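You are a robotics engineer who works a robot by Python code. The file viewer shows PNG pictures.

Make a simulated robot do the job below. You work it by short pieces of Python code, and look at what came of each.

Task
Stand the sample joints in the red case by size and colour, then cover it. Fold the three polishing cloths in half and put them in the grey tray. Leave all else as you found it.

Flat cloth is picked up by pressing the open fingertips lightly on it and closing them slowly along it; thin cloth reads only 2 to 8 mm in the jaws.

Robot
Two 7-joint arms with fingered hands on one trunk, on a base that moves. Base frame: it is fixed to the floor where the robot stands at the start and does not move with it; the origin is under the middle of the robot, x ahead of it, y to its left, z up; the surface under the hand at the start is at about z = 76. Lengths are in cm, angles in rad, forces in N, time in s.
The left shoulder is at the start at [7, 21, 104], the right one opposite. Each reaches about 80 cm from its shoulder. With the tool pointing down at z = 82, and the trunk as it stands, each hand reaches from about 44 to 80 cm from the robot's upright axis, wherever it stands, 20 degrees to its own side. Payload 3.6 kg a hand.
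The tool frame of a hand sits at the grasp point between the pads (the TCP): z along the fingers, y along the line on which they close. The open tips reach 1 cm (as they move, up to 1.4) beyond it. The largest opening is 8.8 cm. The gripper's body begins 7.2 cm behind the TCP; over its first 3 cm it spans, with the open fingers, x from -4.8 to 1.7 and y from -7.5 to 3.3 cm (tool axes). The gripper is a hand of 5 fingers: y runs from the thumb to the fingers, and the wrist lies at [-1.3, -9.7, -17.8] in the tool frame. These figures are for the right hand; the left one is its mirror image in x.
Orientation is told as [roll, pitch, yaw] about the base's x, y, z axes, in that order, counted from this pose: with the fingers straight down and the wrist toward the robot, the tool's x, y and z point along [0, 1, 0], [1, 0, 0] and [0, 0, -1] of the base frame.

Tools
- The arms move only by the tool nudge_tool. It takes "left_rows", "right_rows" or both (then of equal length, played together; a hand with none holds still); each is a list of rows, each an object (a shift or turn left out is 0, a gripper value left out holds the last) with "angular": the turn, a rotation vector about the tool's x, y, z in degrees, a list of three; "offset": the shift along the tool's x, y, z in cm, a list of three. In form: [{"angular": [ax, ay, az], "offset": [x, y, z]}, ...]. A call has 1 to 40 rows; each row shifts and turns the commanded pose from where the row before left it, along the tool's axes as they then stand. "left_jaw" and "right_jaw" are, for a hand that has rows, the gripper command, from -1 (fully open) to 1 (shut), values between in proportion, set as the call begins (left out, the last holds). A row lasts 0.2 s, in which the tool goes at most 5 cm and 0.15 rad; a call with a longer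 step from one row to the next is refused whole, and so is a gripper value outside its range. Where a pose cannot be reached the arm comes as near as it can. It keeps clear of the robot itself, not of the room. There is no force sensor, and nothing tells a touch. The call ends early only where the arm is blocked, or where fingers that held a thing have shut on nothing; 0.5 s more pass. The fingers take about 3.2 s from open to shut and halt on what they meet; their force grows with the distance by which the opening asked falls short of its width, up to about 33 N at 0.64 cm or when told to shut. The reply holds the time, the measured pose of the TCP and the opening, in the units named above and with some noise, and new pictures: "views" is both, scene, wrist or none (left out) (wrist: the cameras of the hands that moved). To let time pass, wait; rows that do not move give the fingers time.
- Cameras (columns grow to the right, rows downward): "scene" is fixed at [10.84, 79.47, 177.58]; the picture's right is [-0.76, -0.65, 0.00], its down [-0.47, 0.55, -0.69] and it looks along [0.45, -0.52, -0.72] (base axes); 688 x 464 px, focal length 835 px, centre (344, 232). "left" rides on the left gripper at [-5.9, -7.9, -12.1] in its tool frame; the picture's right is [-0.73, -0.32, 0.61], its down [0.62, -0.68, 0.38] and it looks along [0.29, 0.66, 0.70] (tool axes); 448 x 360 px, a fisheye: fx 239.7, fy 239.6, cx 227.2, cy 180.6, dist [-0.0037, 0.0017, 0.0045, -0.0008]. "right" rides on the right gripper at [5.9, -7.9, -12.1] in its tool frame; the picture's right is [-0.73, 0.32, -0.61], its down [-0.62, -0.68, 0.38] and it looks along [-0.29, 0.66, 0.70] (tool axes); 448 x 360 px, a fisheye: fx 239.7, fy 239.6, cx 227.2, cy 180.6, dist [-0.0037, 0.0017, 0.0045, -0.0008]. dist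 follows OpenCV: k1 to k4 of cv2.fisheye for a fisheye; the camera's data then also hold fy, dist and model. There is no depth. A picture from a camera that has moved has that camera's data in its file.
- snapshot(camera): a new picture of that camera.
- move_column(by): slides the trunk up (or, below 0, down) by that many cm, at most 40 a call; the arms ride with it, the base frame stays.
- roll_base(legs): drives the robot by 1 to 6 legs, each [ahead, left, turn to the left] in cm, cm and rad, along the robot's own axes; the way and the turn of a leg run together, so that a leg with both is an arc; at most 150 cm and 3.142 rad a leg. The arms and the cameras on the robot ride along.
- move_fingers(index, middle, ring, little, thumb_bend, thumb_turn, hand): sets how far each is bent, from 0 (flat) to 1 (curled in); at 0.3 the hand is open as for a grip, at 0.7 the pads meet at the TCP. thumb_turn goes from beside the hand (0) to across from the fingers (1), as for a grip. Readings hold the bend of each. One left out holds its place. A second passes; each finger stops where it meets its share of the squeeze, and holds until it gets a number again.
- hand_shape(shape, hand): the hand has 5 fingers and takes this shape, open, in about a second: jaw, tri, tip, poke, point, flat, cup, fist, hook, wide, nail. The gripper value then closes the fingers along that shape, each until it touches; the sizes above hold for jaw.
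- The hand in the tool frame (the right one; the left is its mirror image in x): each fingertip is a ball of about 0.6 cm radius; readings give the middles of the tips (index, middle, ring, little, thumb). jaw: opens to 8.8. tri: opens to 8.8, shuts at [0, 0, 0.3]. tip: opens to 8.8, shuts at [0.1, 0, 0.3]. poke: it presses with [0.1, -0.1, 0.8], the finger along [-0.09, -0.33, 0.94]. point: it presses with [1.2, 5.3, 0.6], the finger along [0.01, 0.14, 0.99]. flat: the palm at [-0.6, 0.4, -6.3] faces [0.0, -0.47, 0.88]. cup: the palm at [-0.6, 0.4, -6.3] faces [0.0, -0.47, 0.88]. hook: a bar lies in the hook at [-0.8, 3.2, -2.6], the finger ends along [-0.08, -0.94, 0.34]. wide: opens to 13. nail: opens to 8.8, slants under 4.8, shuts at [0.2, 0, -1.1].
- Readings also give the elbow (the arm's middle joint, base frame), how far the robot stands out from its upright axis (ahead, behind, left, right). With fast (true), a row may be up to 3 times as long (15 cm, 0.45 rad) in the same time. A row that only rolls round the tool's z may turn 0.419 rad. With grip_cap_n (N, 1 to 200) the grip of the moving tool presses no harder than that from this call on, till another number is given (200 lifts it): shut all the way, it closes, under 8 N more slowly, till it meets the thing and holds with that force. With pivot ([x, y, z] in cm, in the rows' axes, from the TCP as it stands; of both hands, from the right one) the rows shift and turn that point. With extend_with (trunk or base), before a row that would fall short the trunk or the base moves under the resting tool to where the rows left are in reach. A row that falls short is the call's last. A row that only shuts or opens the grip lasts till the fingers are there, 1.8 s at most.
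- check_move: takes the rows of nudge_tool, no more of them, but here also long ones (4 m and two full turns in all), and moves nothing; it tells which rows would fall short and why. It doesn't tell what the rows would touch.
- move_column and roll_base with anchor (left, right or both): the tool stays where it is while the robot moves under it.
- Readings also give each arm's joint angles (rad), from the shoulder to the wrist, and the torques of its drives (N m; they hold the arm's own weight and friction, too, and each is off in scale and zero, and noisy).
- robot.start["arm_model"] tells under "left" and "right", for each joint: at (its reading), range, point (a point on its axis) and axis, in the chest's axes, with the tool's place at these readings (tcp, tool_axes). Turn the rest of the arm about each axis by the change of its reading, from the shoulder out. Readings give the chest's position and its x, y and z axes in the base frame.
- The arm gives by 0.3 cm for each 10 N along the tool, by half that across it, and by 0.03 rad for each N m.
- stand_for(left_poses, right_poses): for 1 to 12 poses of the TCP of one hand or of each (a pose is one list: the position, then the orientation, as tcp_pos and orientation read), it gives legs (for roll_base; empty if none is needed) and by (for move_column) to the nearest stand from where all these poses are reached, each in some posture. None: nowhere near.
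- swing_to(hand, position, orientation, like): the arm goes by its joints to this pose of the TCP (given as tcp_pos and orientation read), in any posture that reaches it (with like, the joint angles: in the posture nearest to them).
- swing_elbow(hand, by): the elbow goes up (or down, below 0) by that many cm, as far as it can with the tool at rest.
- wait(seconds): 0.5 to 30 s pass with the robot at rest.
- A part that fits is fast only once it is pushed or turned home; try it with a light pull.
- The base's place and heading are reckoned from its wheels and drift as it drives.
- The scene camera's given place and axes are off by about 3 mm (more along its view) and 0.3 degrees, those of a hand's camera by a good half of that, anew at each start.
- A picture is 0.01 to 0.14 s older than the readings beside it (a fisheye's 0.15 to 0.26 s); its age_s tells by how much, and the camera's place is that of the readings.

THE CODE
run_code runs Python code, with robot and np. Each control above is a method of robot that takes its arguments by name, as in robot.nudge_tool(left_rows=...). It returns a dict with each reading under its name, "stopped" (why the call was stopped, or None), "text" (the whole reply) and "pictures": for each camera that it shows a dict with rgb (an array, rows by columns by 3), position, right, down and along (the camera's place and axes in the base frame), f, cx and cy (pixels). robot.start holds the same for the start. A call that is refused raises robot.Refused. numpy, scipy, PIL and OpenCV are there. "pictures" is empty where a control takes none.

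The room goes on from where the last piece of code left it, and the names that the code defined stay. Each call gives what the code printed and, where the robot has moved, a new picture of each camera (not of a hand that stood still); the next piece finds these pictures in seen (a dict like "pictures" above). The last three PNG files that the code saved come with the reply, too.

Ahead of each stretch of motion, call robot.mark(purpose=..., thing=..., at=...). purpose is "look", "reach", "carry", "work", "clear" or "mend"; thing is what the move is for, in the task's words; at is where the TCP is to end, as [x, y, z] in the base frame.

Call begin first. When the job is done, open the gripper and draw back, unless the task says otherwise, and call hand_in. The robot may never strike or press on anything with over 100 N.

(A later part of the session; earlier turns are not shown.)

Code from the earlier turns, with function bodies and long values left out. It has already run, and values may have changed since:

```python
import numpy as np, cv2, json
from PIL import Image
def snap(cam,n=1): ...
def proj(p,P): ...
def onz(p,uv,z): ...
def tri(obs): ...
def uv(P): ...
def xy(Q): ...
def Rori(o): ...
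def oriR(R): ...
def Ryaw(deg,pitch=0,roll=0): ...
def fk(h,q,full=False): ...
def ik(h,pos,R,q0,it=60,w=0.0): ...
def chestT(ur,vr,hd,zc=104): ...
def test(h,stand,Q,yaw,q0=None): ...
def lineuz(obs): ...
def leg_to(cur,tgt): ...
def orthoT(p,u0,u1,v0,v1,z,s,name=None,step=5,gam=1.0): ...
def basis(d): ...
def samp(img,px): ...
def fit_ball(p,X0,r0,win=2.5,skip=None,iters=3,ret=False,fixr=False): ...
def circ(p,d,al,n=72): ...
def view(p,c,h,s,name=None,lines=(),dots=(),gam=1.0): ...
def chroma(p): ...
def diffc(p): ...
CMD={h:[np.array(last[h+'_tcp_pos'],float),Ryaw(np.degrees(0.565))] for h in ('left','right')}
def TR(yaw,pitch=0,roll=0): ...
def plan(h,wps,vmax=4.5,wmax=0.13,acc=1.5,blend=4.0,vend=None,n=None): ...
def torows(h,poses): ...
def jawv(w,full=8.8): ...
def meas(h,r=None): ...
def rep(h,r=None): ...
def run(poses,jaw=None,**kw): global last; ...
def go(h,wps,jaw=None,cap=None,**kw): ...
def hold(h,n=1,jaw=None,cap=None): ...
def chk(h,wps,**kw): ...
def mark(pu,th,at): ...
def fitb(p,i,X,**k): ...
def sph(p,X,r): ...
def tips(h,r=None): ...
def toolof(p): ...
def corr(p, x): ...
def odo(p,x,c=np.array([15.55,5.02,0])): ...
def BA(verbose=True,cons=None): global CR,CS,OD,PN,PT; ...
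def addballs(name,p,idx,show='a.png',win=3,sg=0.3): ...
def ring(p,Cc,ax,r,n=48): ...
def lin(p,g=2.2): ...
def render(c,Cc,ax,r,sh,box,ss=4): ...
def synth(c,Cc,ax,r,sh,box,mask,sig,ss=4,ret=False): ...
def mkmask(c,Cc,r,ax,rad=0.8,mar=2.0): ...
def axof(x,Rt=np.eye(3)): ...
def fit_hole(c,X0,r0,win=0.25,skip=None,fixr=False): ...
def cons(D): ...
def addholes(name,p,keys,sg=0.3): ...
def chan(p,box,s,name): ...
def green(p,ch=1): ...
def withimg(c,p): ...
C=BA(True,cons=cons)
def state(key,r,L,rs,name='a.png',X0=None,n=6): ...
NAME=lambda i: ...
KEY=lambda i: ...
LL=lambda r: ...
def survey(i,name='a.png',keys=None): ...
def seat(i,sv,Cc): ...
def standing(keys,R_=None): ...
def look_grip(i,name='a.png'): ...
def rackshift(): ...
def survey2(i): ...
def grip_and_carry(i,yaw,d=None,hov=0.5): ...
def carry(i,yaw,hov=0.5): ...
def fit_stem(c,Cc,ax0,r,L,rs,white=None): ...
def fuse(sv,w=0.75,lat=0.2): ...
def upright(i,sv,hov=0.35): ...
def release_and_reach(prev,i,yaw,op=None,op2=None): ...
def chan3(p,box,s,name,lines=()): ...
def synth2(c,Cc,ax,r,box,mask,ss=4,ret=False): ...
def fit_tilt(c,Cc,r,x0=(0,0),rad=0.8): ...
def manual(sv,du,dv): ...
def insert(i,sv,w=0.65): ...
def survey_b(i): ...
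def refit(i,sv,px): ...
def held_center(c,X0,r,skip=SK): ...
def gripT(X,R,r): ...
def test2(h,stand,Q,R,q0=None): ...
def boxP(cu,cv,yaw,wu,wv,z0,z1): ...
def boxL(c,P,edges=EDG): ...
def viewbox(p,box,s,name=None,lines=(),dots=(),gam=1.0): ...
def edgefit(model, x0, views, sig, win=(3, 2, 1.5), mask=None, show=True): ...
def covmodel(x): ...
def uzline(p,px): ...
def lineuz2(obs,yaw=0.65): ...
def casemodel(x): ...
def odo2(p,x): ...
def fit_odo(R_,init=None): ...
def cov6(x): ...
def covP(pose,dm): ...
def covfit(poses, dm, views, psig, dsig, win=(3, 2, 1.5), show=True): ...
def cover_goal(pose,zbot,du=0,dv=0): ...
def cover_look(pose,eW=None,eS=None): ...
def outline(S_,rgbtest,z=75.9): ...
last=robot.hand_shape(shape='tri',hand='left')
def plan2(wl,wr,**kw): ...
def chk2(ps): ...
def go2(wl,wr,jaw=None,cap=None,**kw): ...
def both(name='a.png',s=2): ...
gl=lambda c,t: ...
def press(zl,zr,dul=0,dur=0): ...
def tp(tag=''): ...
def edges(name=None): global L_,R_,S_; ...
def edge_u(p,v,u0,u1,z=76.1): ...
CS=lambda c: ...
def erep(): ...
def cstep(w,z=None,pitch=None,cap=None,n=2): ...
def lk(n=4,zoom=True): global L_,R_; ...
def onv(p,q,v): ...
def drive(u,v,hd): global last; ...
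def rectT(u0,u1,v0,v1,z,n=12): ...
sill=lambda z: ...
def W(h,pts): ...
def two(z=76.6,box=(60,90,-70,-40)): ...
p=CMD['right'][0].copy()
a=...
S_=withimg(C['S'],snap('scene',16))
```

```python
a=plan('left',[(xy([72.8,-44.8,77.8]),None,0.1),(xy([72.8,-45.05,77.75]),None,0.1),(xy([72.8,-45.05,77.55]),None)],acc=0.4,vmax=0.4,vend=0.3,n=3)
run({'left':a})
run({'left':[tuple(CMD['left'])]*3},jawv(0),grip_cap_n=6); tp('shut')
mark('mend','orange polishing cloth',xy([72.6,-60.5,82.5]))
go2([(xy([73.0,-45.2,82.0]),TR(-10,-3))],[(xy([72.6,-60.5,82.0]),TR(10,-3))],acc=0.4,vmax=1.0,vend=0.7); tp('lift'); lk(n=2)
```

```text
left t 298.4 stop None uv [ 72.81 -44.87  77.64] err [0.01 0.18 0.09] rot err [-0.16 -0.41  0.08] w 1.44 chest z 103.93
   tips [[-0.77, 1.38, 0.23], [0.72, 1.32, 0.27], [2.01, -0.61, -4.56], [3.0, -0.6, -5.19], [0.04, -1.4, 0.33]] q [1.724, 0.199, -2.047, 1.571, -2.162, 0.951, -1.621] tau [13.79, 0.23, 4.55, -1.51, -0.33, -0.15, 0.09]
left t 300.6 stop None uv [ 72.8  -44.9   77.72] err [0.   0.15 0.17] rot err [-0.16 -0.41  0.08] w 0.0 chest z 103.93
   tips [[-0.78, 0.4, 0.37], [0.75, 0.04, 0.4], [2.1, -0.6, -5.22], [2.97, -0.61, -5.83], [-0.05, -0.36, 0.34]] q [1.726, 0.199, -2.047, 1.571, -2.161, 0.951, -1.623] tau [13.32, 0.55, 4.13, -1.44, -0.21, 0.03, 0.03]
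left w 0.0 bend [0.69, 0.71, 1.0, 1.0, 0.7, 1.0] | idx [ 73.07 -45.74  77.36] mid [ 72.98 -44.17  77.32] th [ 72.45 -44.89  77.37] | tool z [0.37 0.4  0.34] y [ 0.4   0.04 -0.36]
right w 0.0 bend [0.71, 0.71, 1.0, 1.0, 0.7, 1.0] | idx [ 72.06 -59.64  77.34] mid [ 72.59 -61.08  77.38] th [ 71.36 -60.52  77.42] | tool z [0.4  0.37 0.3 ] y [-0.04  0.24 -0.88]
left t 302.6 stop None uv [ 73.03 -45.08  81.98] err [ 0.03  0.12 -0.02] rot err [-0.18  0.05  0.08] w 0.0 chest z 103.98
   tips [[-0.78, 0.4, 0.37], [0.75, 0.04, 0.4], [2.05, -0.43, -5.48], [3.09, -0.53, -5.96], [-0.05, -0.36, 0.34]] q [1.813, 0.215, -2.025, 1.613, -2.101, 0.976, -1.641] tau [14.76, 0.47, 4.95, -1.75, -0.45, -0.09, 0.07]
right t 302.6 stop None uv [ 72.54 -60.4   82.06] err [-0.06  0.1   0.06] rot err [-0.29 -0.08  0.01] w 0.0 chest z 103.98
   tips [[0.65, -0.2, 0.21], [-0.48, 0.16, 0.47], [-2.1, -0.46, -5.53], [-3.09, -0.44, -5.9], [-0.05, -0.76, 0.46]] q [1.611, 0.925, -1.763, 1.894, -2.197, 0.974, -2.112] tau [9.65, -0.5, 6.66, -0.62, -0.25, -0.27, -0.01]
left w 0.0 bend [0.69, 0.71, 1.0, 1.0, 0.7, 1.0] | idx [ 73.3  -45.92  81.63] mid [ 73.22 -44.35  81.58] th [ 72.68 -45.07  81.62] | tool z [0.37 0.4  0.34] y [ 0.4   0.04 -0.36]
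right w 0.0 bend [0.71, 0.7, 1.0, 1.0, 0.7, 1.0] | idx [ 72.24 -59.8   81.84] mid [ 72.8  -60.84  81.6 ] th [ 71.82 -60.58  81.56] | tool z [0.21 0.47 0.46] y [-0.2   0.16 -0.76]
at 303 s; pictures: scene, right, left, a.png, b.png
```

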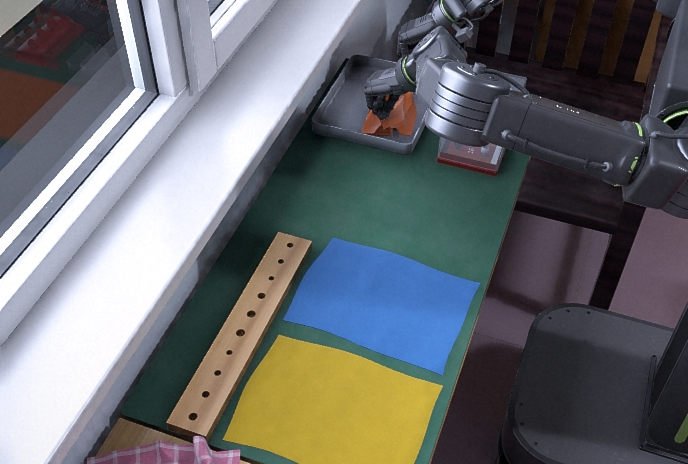

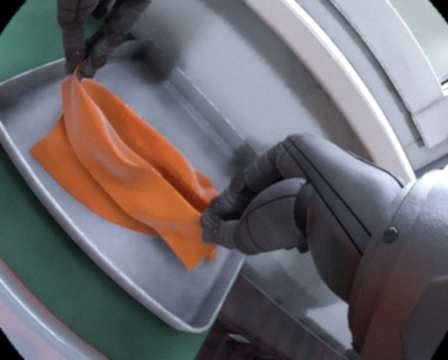

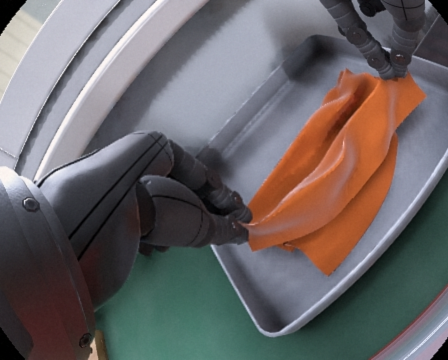

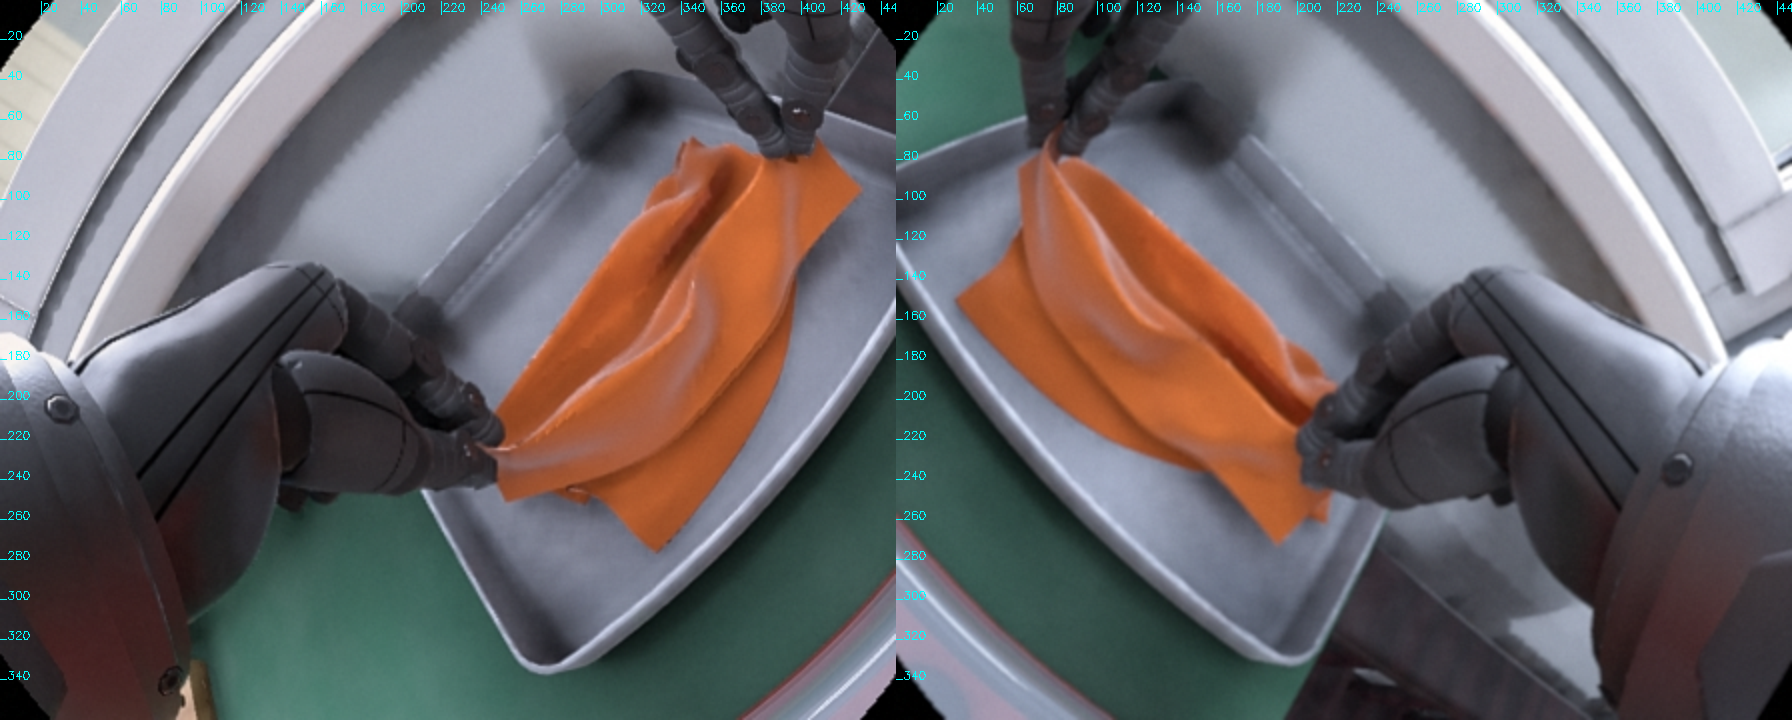

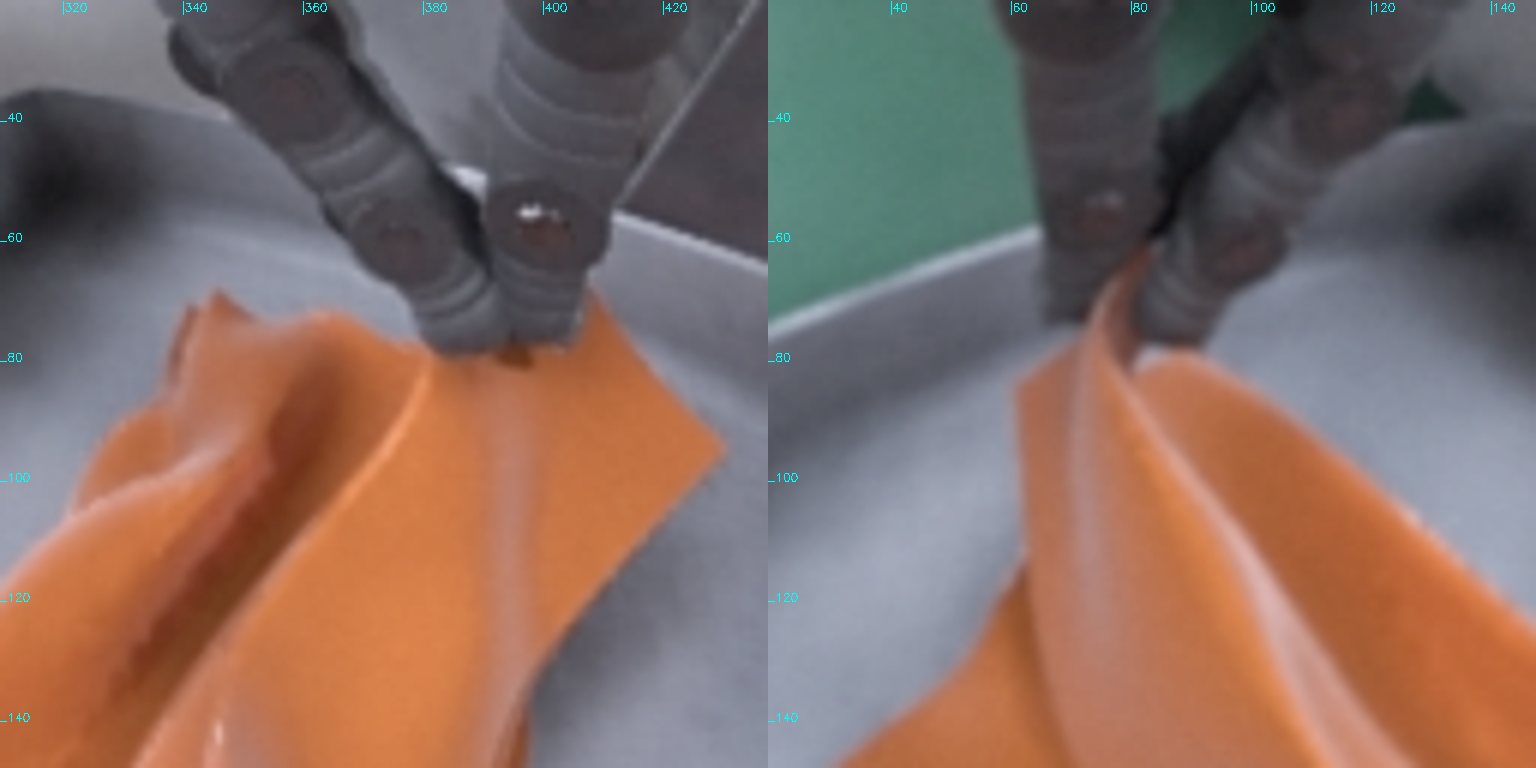

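```python
L_=snap('left',8); R_=corr(snap('right',8),CR)
for nm,ql,qr in [('top right corner',(430,95),(190,271)),('top left corner',(252,250),(61,84)),('bottom left',(328,275),(29,149))]:
    X,r=tri([(L_,ql),(R_,qr)]); print(nm,uv(X),r)
a=viewbox(L_,(360,50,440,130),10,gam=0.6); b=viewbox(R_,(170,200,250,280),10,gam=0.6)
Image.fromarray(np.hstack([a,b])).save('a.png')
VL,VR=-45.9,-61.4
pts=[(72.5,90,-8,3.0),(69.5,100.5,-15,3.0)]
ps=plan2(W('left',pts),W('right',pts),acc=0.5,vmax=1.8,vend=0.5); print(len(ps['left'])); chk2(ps)
```

```text
top right corner [ 70.16 -61.69  78.91] [array([-0.6, -0.6]), array([-0.7,  0.6])]
top left corner [ 73.45 -43.43  77.76] [array([0.6, 0.7]), array([ 0.7, -0.5])]
bottom left [ 68.4  -46.54  75.76] [array([-0.2, -0.2]), array([-0.2,  0.2])]
14
every row is in reach
left fingertips at the last pose, as now bent (base frame): [[81.5, -19.9, 100.2], [80.9, -18.4, 100.1], [78.8, -17.4, 105.7], [78.4, -16.5, 106.2], [80.6, -19.3, 100.0]]
right fingertips at the last pose, as now bent (base frame): [[85.7, -33.2, 100.3], [86.7, -34.1, 100.1], [85.7, -36.6, 105.8], [86.0, -37.6, 106.1], [85.7, -34.1, 100.0]]
at 311 s; pictures: scene, a.png
```

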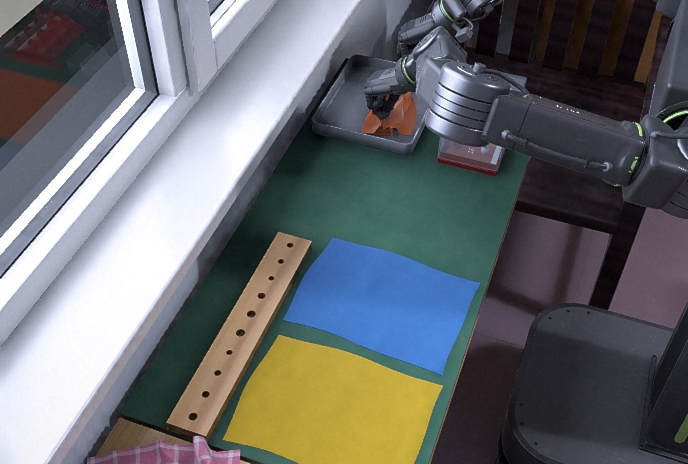

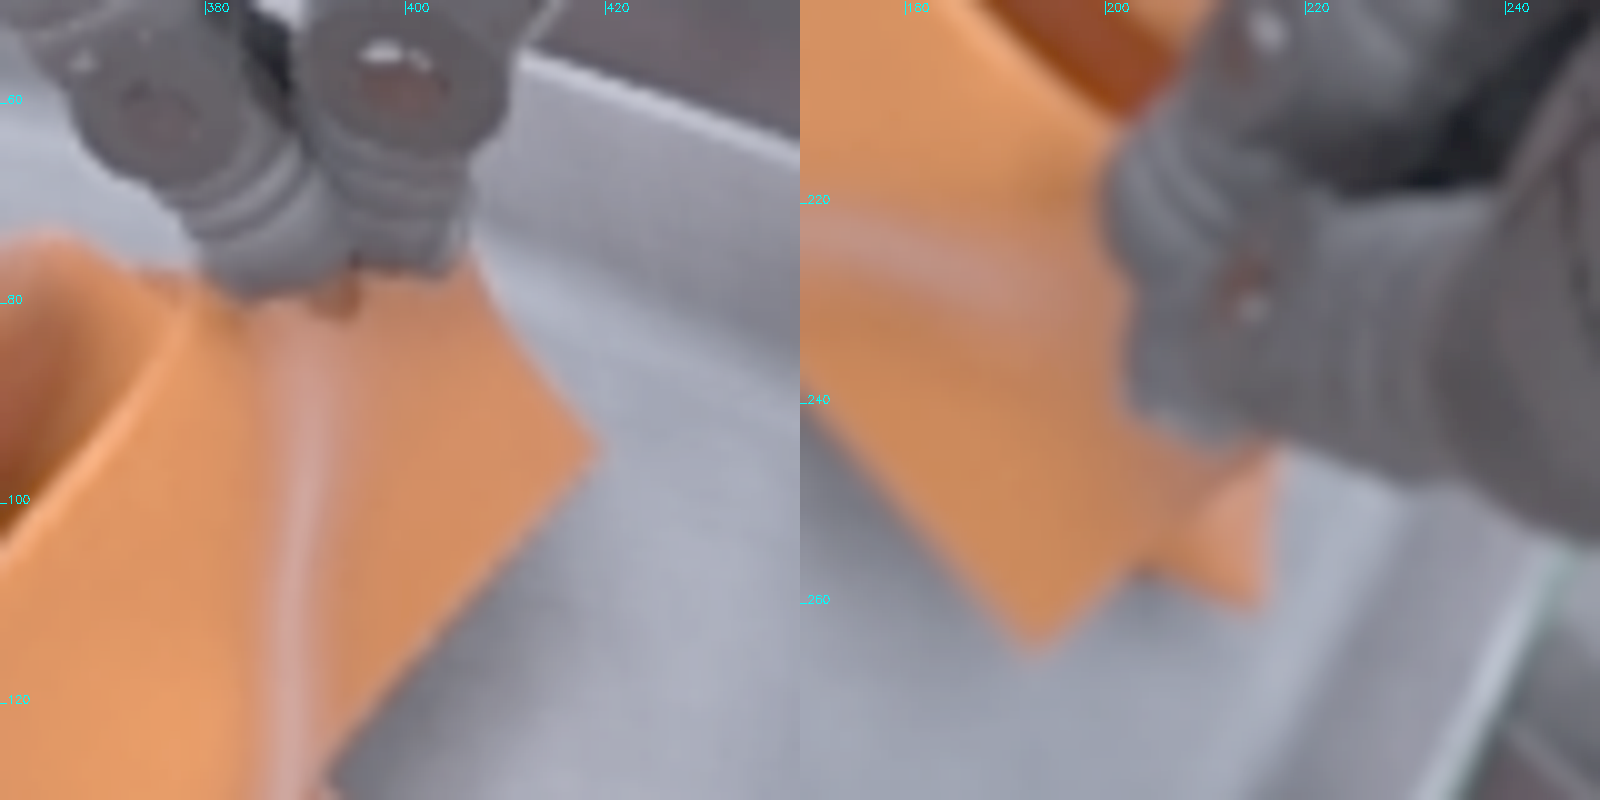

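```python
VL,VR=-45.9,-61.3
pts=[(72.0,90,-8,3.0),(69.0,99.8,-12,3.0)]
ps=plan2(W('left',pts),W('right',pts),acc=0.5,vmax=1.8,vend=0.5)
mark('mend','orange polishing cloth',xy([69,VR,99.8]))
run(ps,views='both'); tp('hang')
def show():
    global L_,R_,S_
    P=last['pictures']; L_=P['left']; R_=corr(P['right'],CR); S_=withimg(C['S'],P['scene'])
    Image.fromarray(np.hstack([viewbox(L_,(0,0,448,360),2),viewbox(R_,(0,0,448,360),2)])).save('a.png')
    viewbox(S_,(290,0,510,170),5,'s.png',gam=0.8)
show()
```

```text
left t 314.3 stop None uv [ 68.94 -45.76  99.82] err [-0.06  0.14  0.02] rot err [ 0.29 -0.04  0.14] w 0.0 chest z 104.0
   tips [[-0.78, 0.4, 0.37], [0.75, 0.04, 0.4], [2.05, -0.43, -5.48], [3.09, -0.53, -5.96], [-0.05, -0.36, 0.34]] q [2.147, 0.297, -1.847, 1.819, -1.932, 1.171, -1.651] tau [12.46, 0.99, 4.87, -3.21, -0.56, -0.06, 0.05]
right t 314.3 stop None uv [ 68.88 -61.25  99.82] err [-0.12  0.05  0.02] rot err [-0.04 -0.26 -0.13] w 0.0 chest z 104.0
   tips [[0.77, -0.22, 0.21], [-0.48, 0.16, 0.47], [-2.1, -0.46, -5.53], [-3.09, -0.44, -5.9], [0.09, -0.68, 0.35]] q [1.913, 1.063, -1.588, 2.089, -1.969, 1.192, -2.182] tau [7.16, -4.21, 6.32, -2.79, -0.65, -0.55, 0.04]
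left w 0.0 bend [0.69, 0.71, 1.0, 1.0, 0.7, 1.0] | idx [ 69.27 -46.6   99.54] mid [ 69.19 -45.04  99.44] th [ 68.65 -45.76  99.41] | tool z [0.37 0.4  0.34] y [ 0.4   0.04 -0.36]
right w 0.0 bend [0.72, 0.7, 1.0, 1.0, 0.7, 1.0] | idx [ 68.58 -60.53  99.57] mid [ 69.22 -61.68  99.4 ] th [ 68.29 -61.27  99.33] | tool z [0.21 0.47 0.35] y [-0.22  0.16 -0.68]
at 315 s; pictures: scene, right, left, a.png, s.png
```

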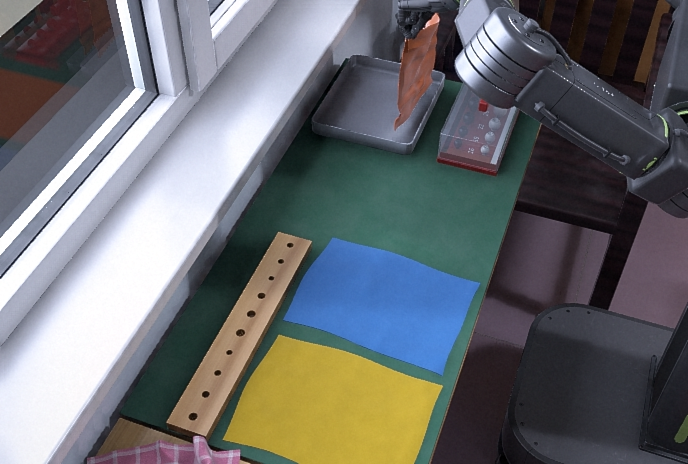

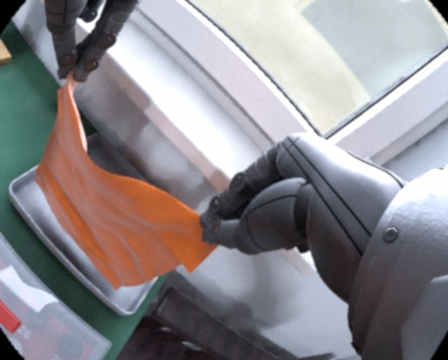

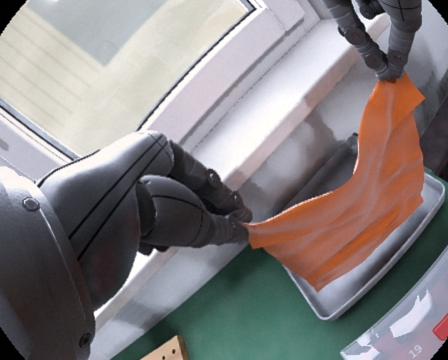

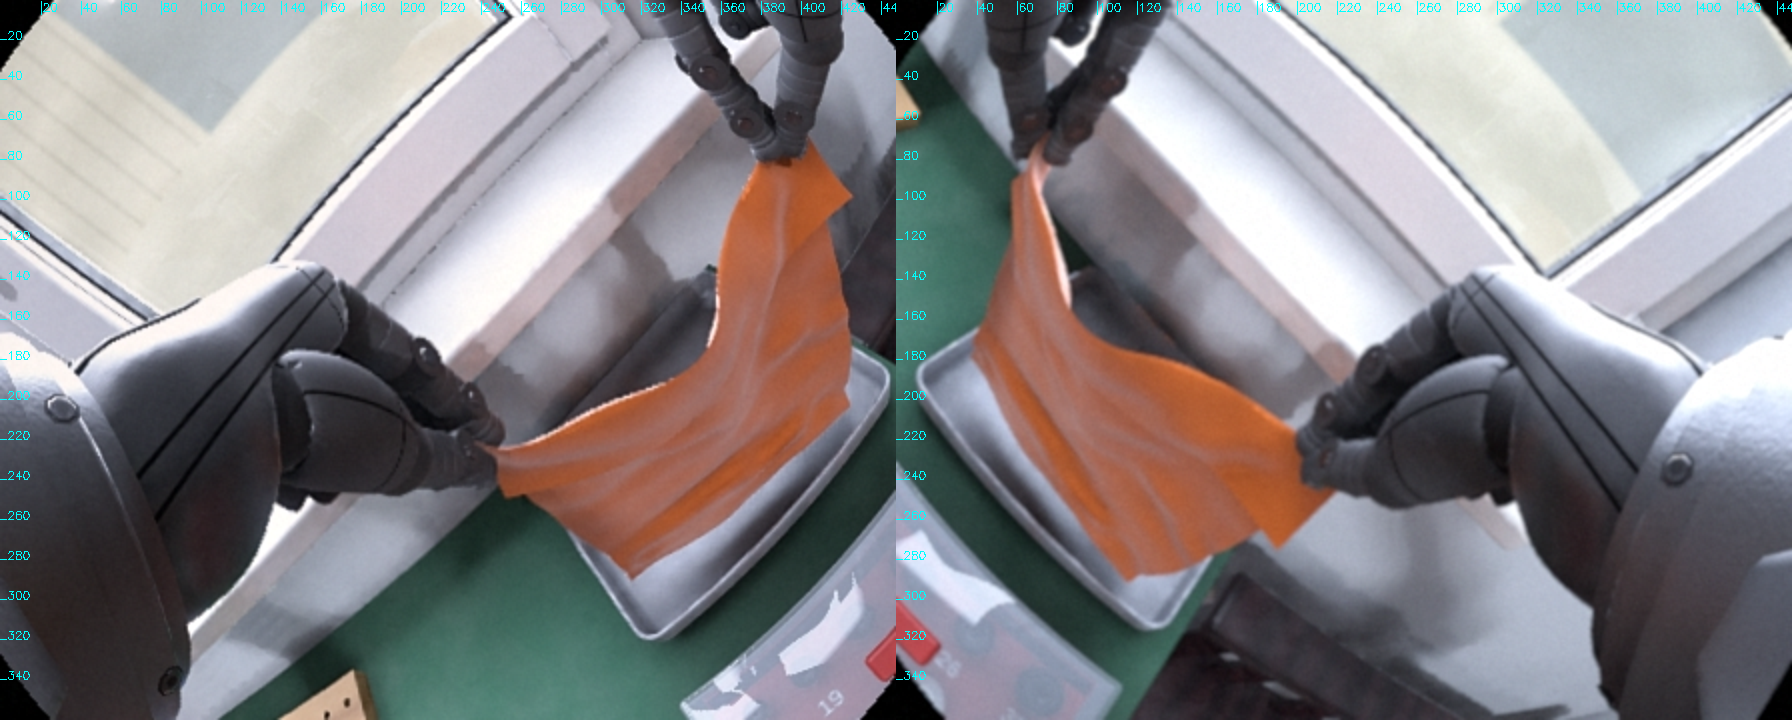

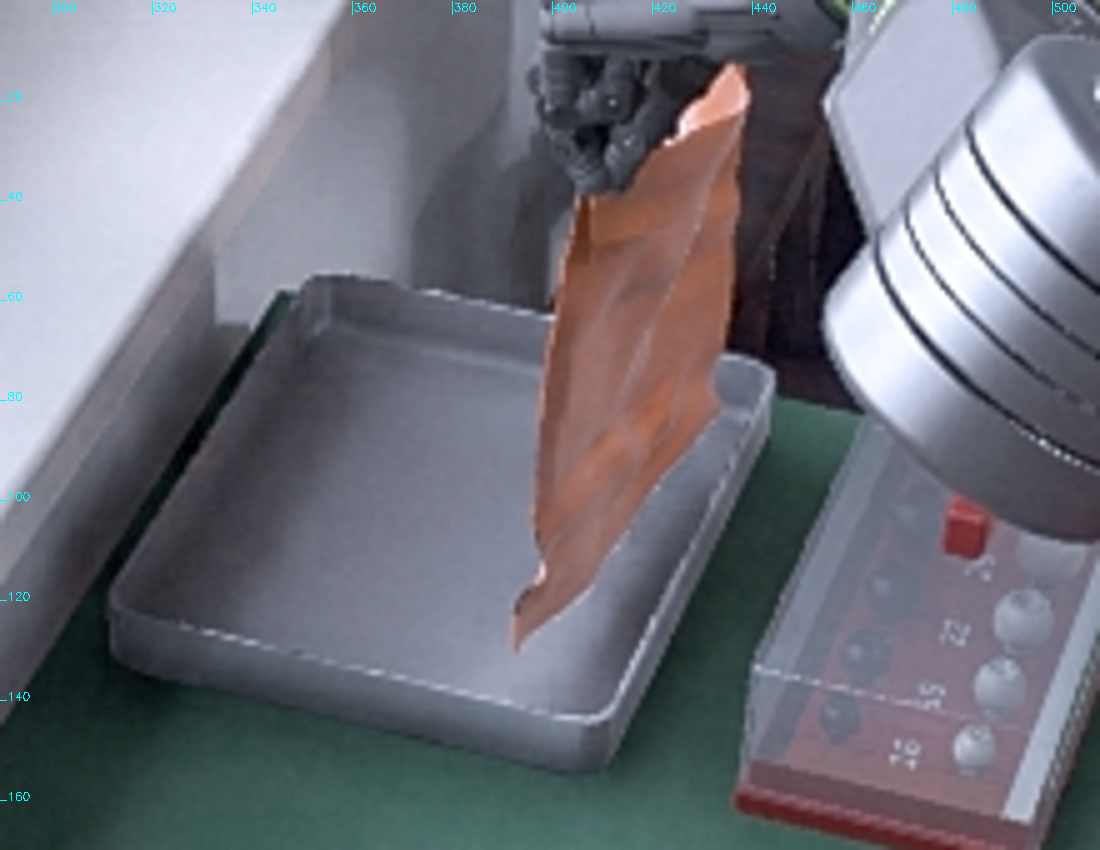

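```python
for nm,ql,qr,qs in [('free left',(316,289),(39,178),(393,130)),('free right',(423,204),(115,290),(433,82))]:
    X,r=tri([(L_,ql),(R_,qr),(S_,qs)]); print(nm,uv(X),r)
L_=snap('left',1); R_=corr(snap('right',1),CR); S_=withimg(C['S'],snap('scene',1))
Image.fromarray(np.hstack([viewbox(L_,(0,0,448,360),2),viewbox(R_,(0,0,448,360),2)])).save('a.png')
viewbox(S_,(290,0,510,170),5,'s.png',gam=0.8);
```

```text
free left [ 70.78 -43.46  79.8 ] [array([ 1.4, -2.1]), array([-2.2, -0.9]), array([-0.5,  0.1])]
free right [ 68.33 -61.33  78.94] [array([ 0.7, -1.9]), array([-1.4, -0.6]), array([-0.1,  0.4])]
at 315 s; pictures: a.png, s.png
```

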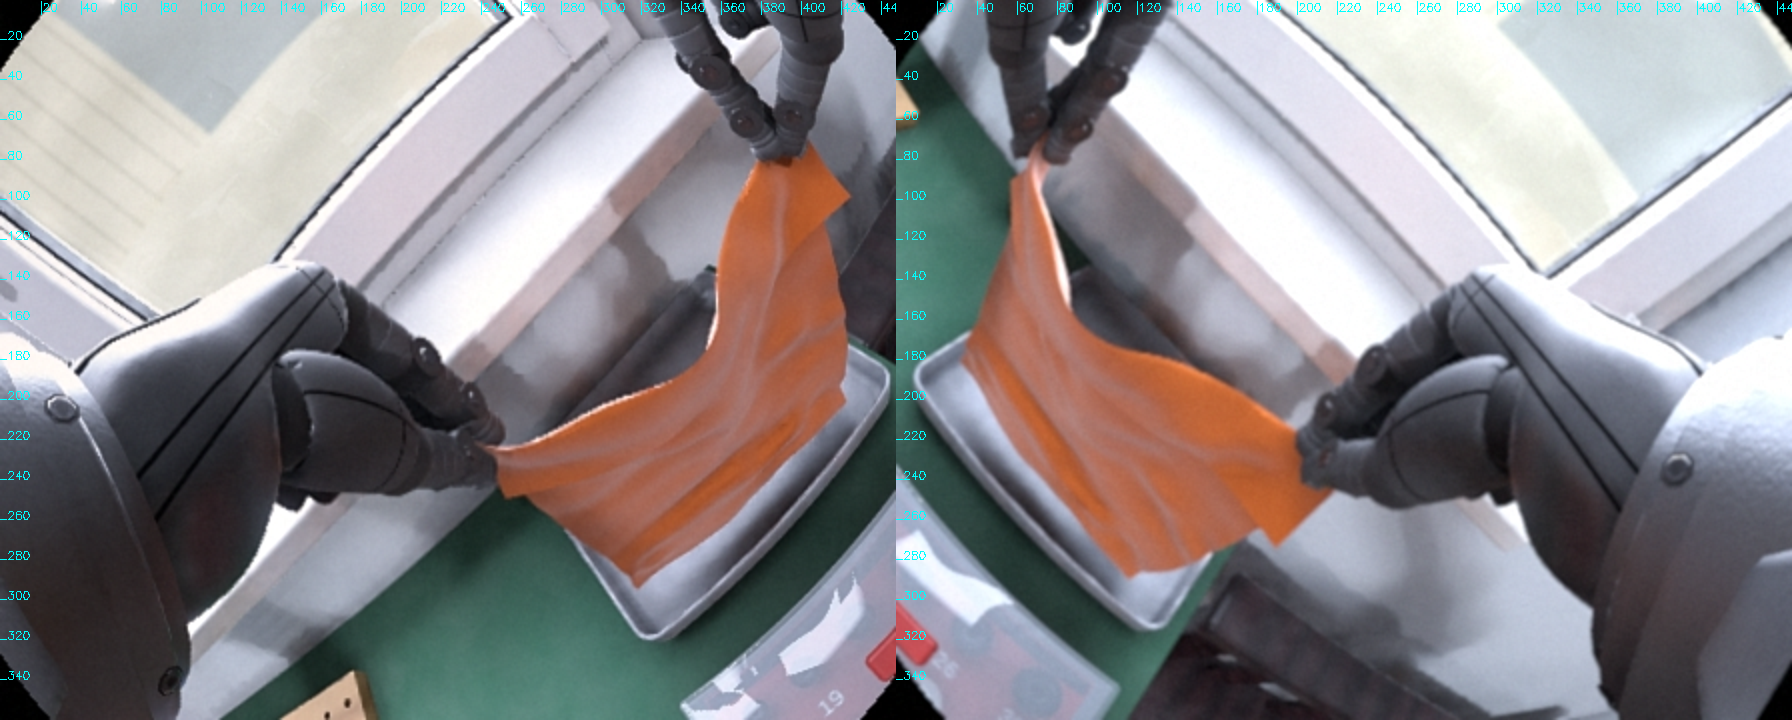

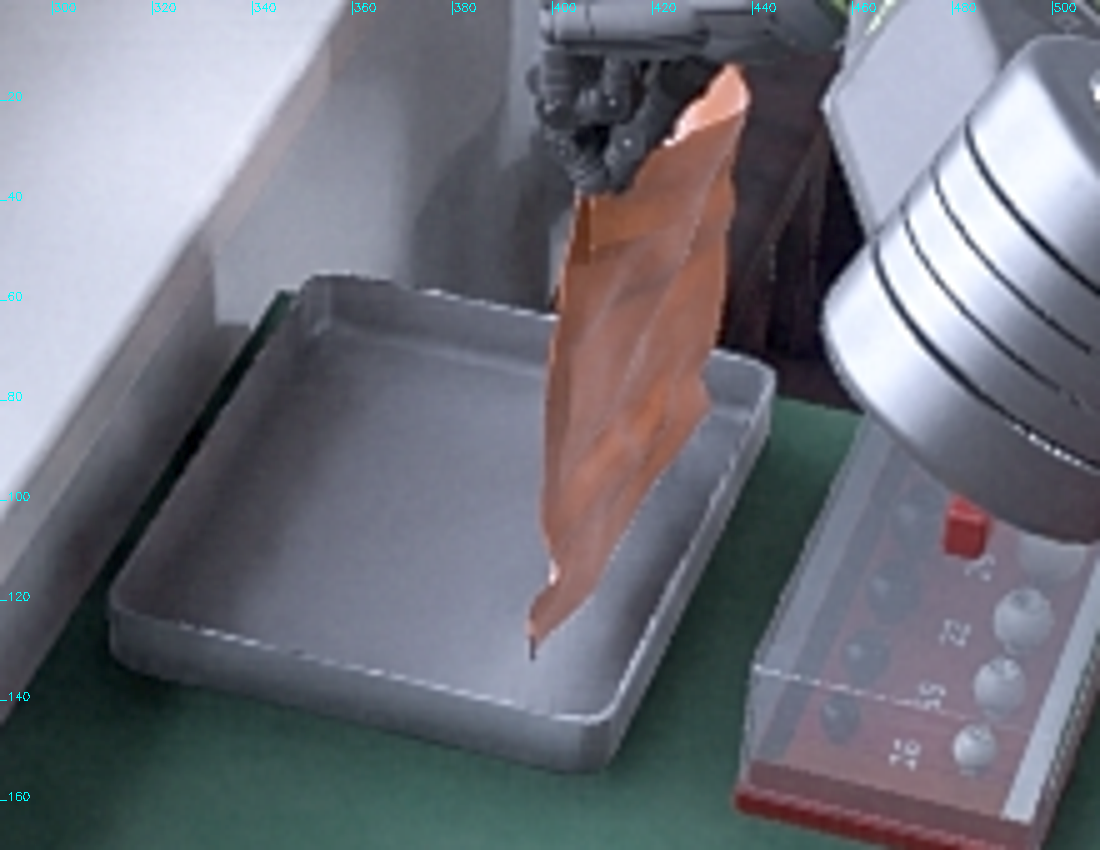

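```python
VL,VR=-45.8,-62.2
pl=[(63.4,100.4,-8,1.8),(63.4,96.4,-6,1.0),(67.0,95.3,-6,1.5),(70.0,90.6,-8,2.0),(74.8,86.2,-10,1)]
pr=[(64.6,100.9,-8,1.8),(64.6,96.9,-6,1.0),(67.5,95.8,-6,1.5),(70.3,91.1,-8,2.0),(75.0,86.7,-10,1)]
ps=plan2(W('left',pl),W('right',pr),acc=0.35,vmax=1.3,vend=0.4); print(len(ps['left'])); chk2(ps)
mark('mend','orange polishing cloth',xy([75,VR,86.7]))
run(ps,views='both'); tp('half laid'); show()
```

```text
22
every row is in reach
left fingertips at the last pose, as now bent (base frame): [[86.5, -18.0, 85.9], [85.8, -16.5, 85.8], [84.2, -15.5, 91.5], [83.8, -14.6, 92.0], [85.6, -17.4, 85.7]]
right fingertips at the last pose, as now bent (base frame): [[91.1, -32.1, 86.5], [92.2, -33.0, 86.3], [91.5, -35.2, 92.1], [91.9, -36.2, 92.4], [91.1, -32.9, 86.3]]
left t 319.5 stop None uv [ 74.77 -45.68  86.22] err [-0.03  0.12  0.02] rot err [-0.13  0.07  0.06] w 0.0 chest z 103.94
   tips [[-0.78, 0.4, 0.37], [0.75, 0.04, 0.4], [2.05, -0.43, -5.48], [3.09, -0.53, -5.96], [-0.05, -0.36, 0.34]] q [1.895, 0.206, -2.033, 1.628, -2.164, 0.97, -1.574] tau [13.9, 0.63, 4.86, -2.35, -0.54, -0.1, 0.1]
right t 319.5 stop None uv [ 74.98 -62.08  86.74] err [-0.02  0.12  0.04] rot err [0.16 0.06 0.11] w 0.0 chest z 103.94
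   tips [[0.77, -0.22, 0.21], [-0.59, 0.14, 0.45], [-2.1, -0.46, -5.53], [-3.09, -0.44, -5.9], [0.09, -0.68, 0.35]] q [1.674, 0.974, -1.74, 1.88, -2.203, 0.915, -2.15] tau [8.84, -1.62, 7.21, -0.91, -0.46, -0.52, 0.02]
left w 0.0 bend [0.69, 0.71, 1.0, 1.0, 0.7, 1.0] | idx [ 75.08 -46.52  85.93] mid [ 75.   -44.96  85.83] th [ 74.47 -45.68  85.82] | tool z [0.37 0.4  0.34] y [ 0.4   0.04 -0.36]
right w 0.0 bend [0.72, 0.7, 1.0, 1.0, 0.7, 1.0] | idx [ 74.67 -61.35  86.5 ] mid [ 75.3  -62.62  86.32] th [ 74.36 -62.1   86.28] | tool z [0.21 0.45 0.35] y [-0.22  0.14 -0.68]
at 320 s; pictures: scene, right, left, a.png, s.png
```

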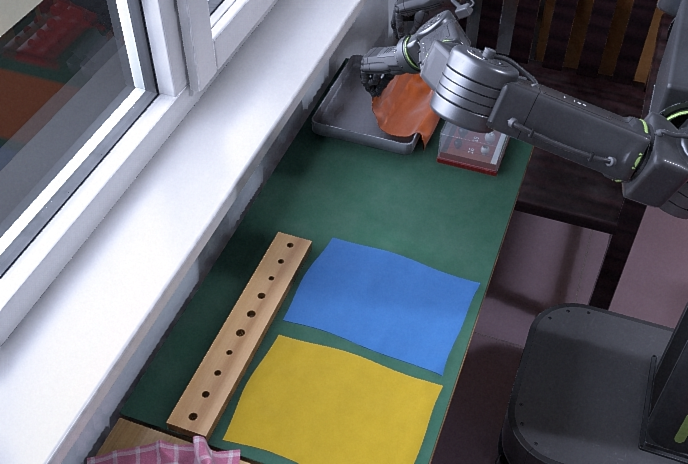

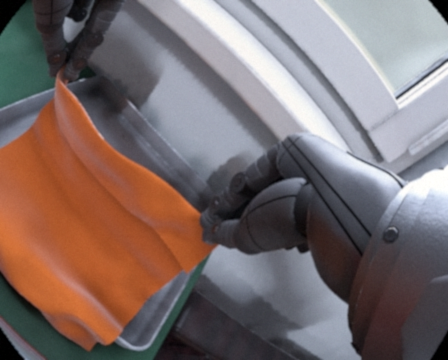

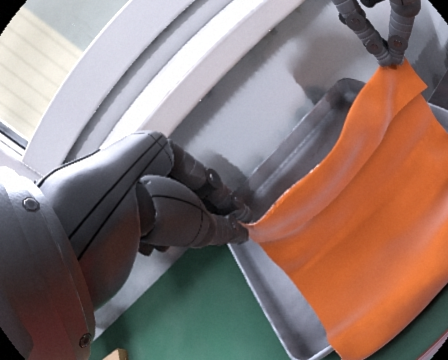

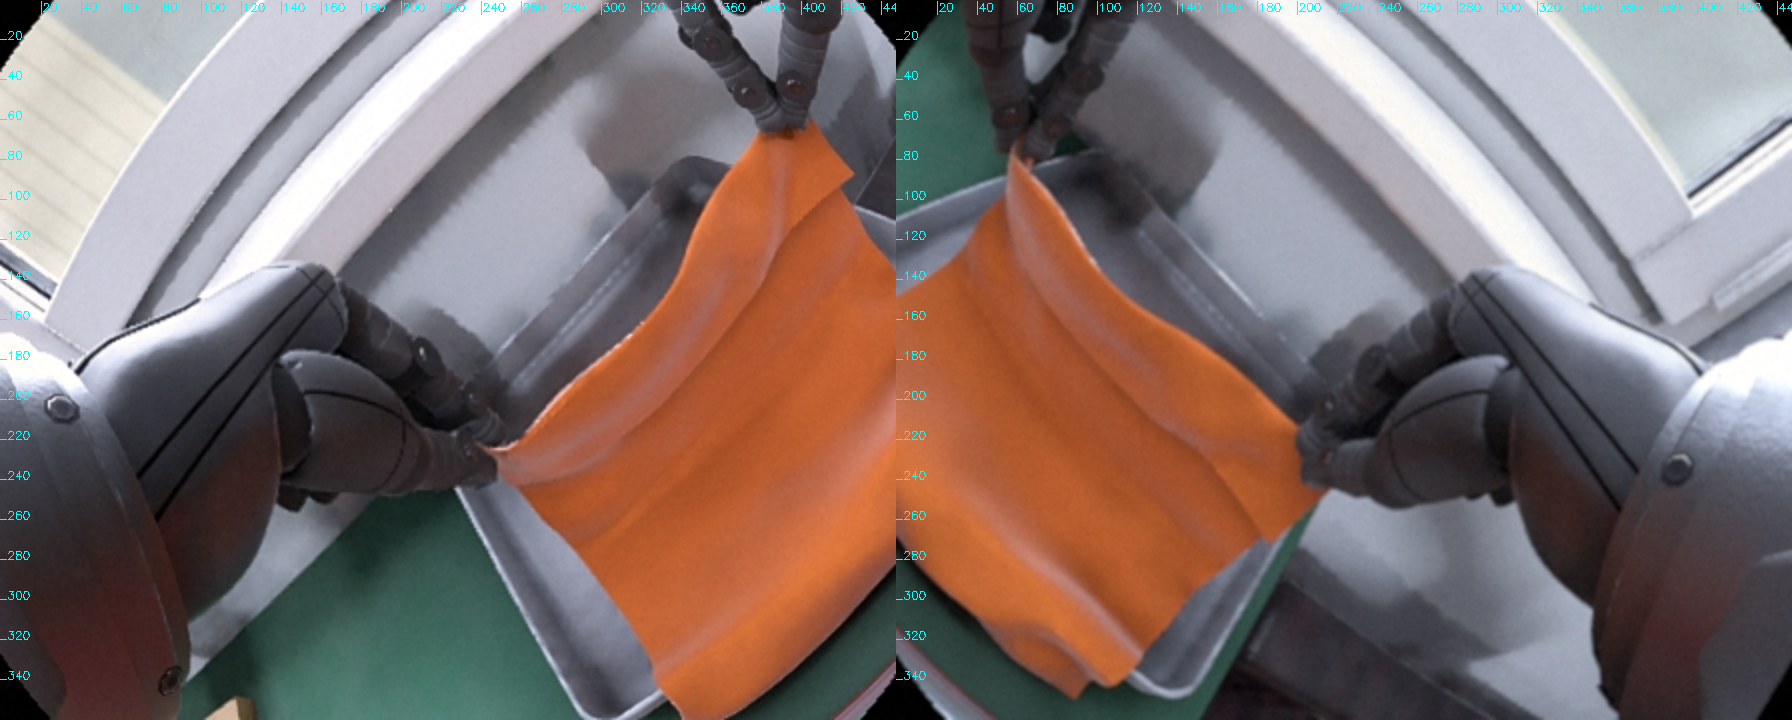

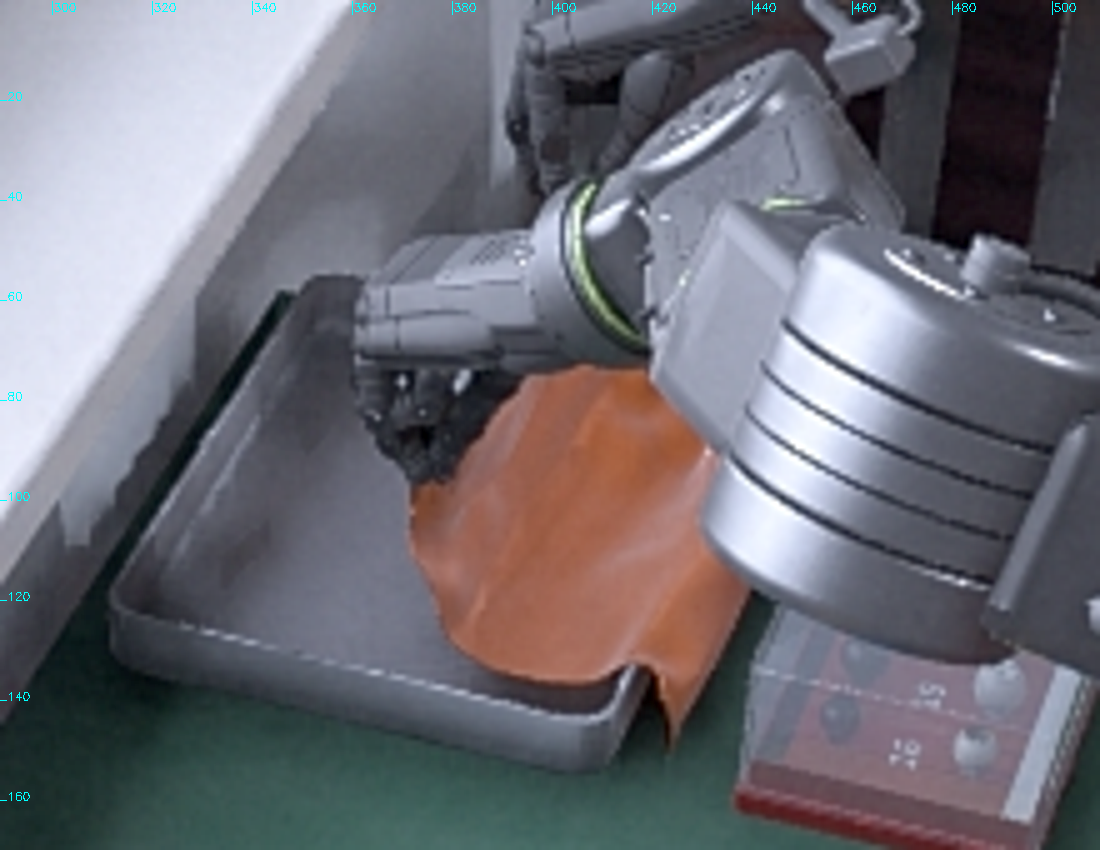

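```python
print('free left S',uv(onz(S_,(423.5,150.5),76.0)),' rim crossing S',uv(onz(S_,(417,133),78.9)))
print('free right R',uv(onz(R_,(90,348),76.0)),' rim crossing R',uv(onz(R_,(120,328),78.9)),uv(onz(R_,(110,341),78.5)))
print('left rim crossing L',uv(onz(L_,(327,340),78.9)))
X,r=tri([(L_,(425,88)),(R_,(186,270))]); print('flap right corner',uv(X),r)
X,r=tri([(L_,(345,205)),(R_,(105,175))]); print('flap mid?',uv(X),r)
two(78.0,(58,88,-70,-40))
```

```text
free left S [ 64.82 -44.35  76.  ]  rim crossing S [ 66.6  -45.34  78.9 ]
free right R [ 65.04 -62.26  76.  ]  rim crossing R [ 67.63 -62.61  78.9 ] [ 66.36 -62.65  78.5 ]
left rim crossing L [ 67.04 -44.28  78.9 ]
flap right corner [ 73.19 -63.17  82.81] [array([-0.4, -0.3]), array([-0.3,  0.4])]
flap mid? [ 76.98 -52.58  76.84] [array([-5.8, -8.7]), array([-8.5,  5.4])]
at 320 s; pictures: c.png
```

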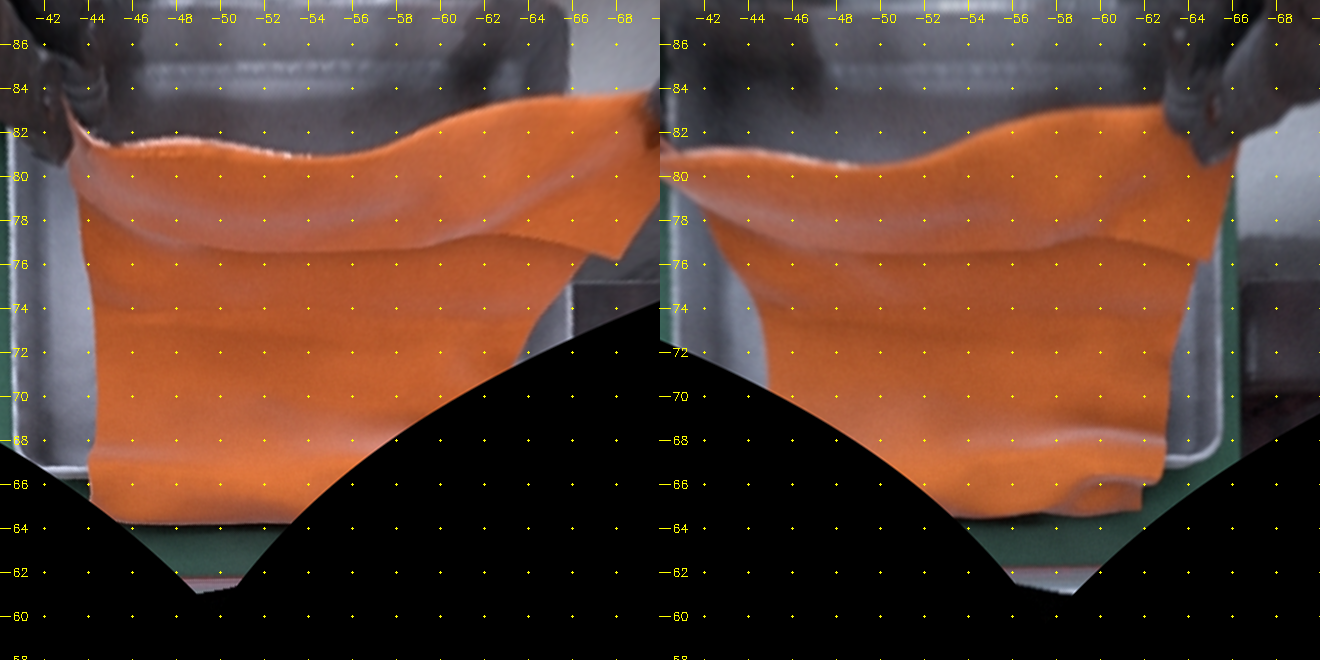

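```python
VL,VR=-45.2,-61.8
pl=[(70.3,86.4,4,2.5),(65.4,84.9,13,1)]
pr=[(70.5,86.4,4,2.5),(65.8,84.6,13,1)]
ps=plan2(W('left',pl),W('right',pr),acc=0.35,vmax=1.3,vend=0.35); print(len(ps['left'])); chk2(ps)
mark('work','orange polishing cloth',xy([66.5,VR,80.8]))
run(ps,views='both'); tp('back'); show()
```

```text
11
every row is in reach
left fingertips at the last pose, as now bent (base frame): [[77.3, -20.7, 84.4], [76.6, -19.2, 84.5], [77.3, -17.8, 90.3], [77.1, -16.8, 90.9], [76.4, -20.1, 84.6]]
right fingertips at the last pose, as now bent (base frame): [[82.3, -34.9, 84.4], [83.3, -36.0, 84.1], [84.7, -36.9, 90.0], [85.2, -37.7, 90.5], [82.2, -35.8, 84.5]]
left t 322.2 stop None uv [ 65.37 -45.06  84.91] err [-0.03  0.14  0.01] rot err [-0.2  -0.15  0.14] w 0.0 chest z 103.94
   tips [[-0.78, 0.4, 0.37], [0.75, 0.04, 0.4], [2.05, -0.43, -5.48], [3.09, -0.53, -5.96], [-0.05, -0.36, 0.34]] q [1.913, 0.236, -1.953, 1.717, -1.705, 1.112, -1.782] tau [13.32, 1.3, 5.19, -2.28, -0.27, -0.07, 0.02]
right t 322.2 stop None uv [ 65.73 -61.66  84.59] err [-0.07  0.14 -0.01] rot err [-0.1  -0.05 -0.18] w 0.0 chest z 103.94
   tips [[0.77, -0.22, 0.21], [-0.59, 0.14, 0.45], [-2.1, -0.46, -5.53], [-3.09, -0.44, -5.9], [0.16, -0.5, 0.33]] q [1.728, 0.976, -1.752, 1.979, -1.84, 1.215, -2.244] tau [8.56, -2.65, 6.78, -1.74, -0.09, -0.19, -0.04]
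left w 0.0 bend [0.69, 0.71, 1.0, 1.0, 0.7, 1.0] | idx [ 65.54 -45.88  84.46] mid [ 65.45 -44.31  84.51] th [ 64.94 -45.03  84.66] | tool z [0.37 0.4  0.34] y [ 0.4   0.04 -0.36]
right w 0.0 bend [0.72, 0.7, 1.0, 1.0, 0.7, 1.0] | idx [ 65.34 -60.94  84.43] mid [ 65.86 -62.23  84.12] th [ 65.15 -61.6   84.38] | tool z [0.21 0.45 0.33] y [-0.22  0.14 -0.5 ]
at 322 s; pictures: scene, right, left, a.png, s.png
```

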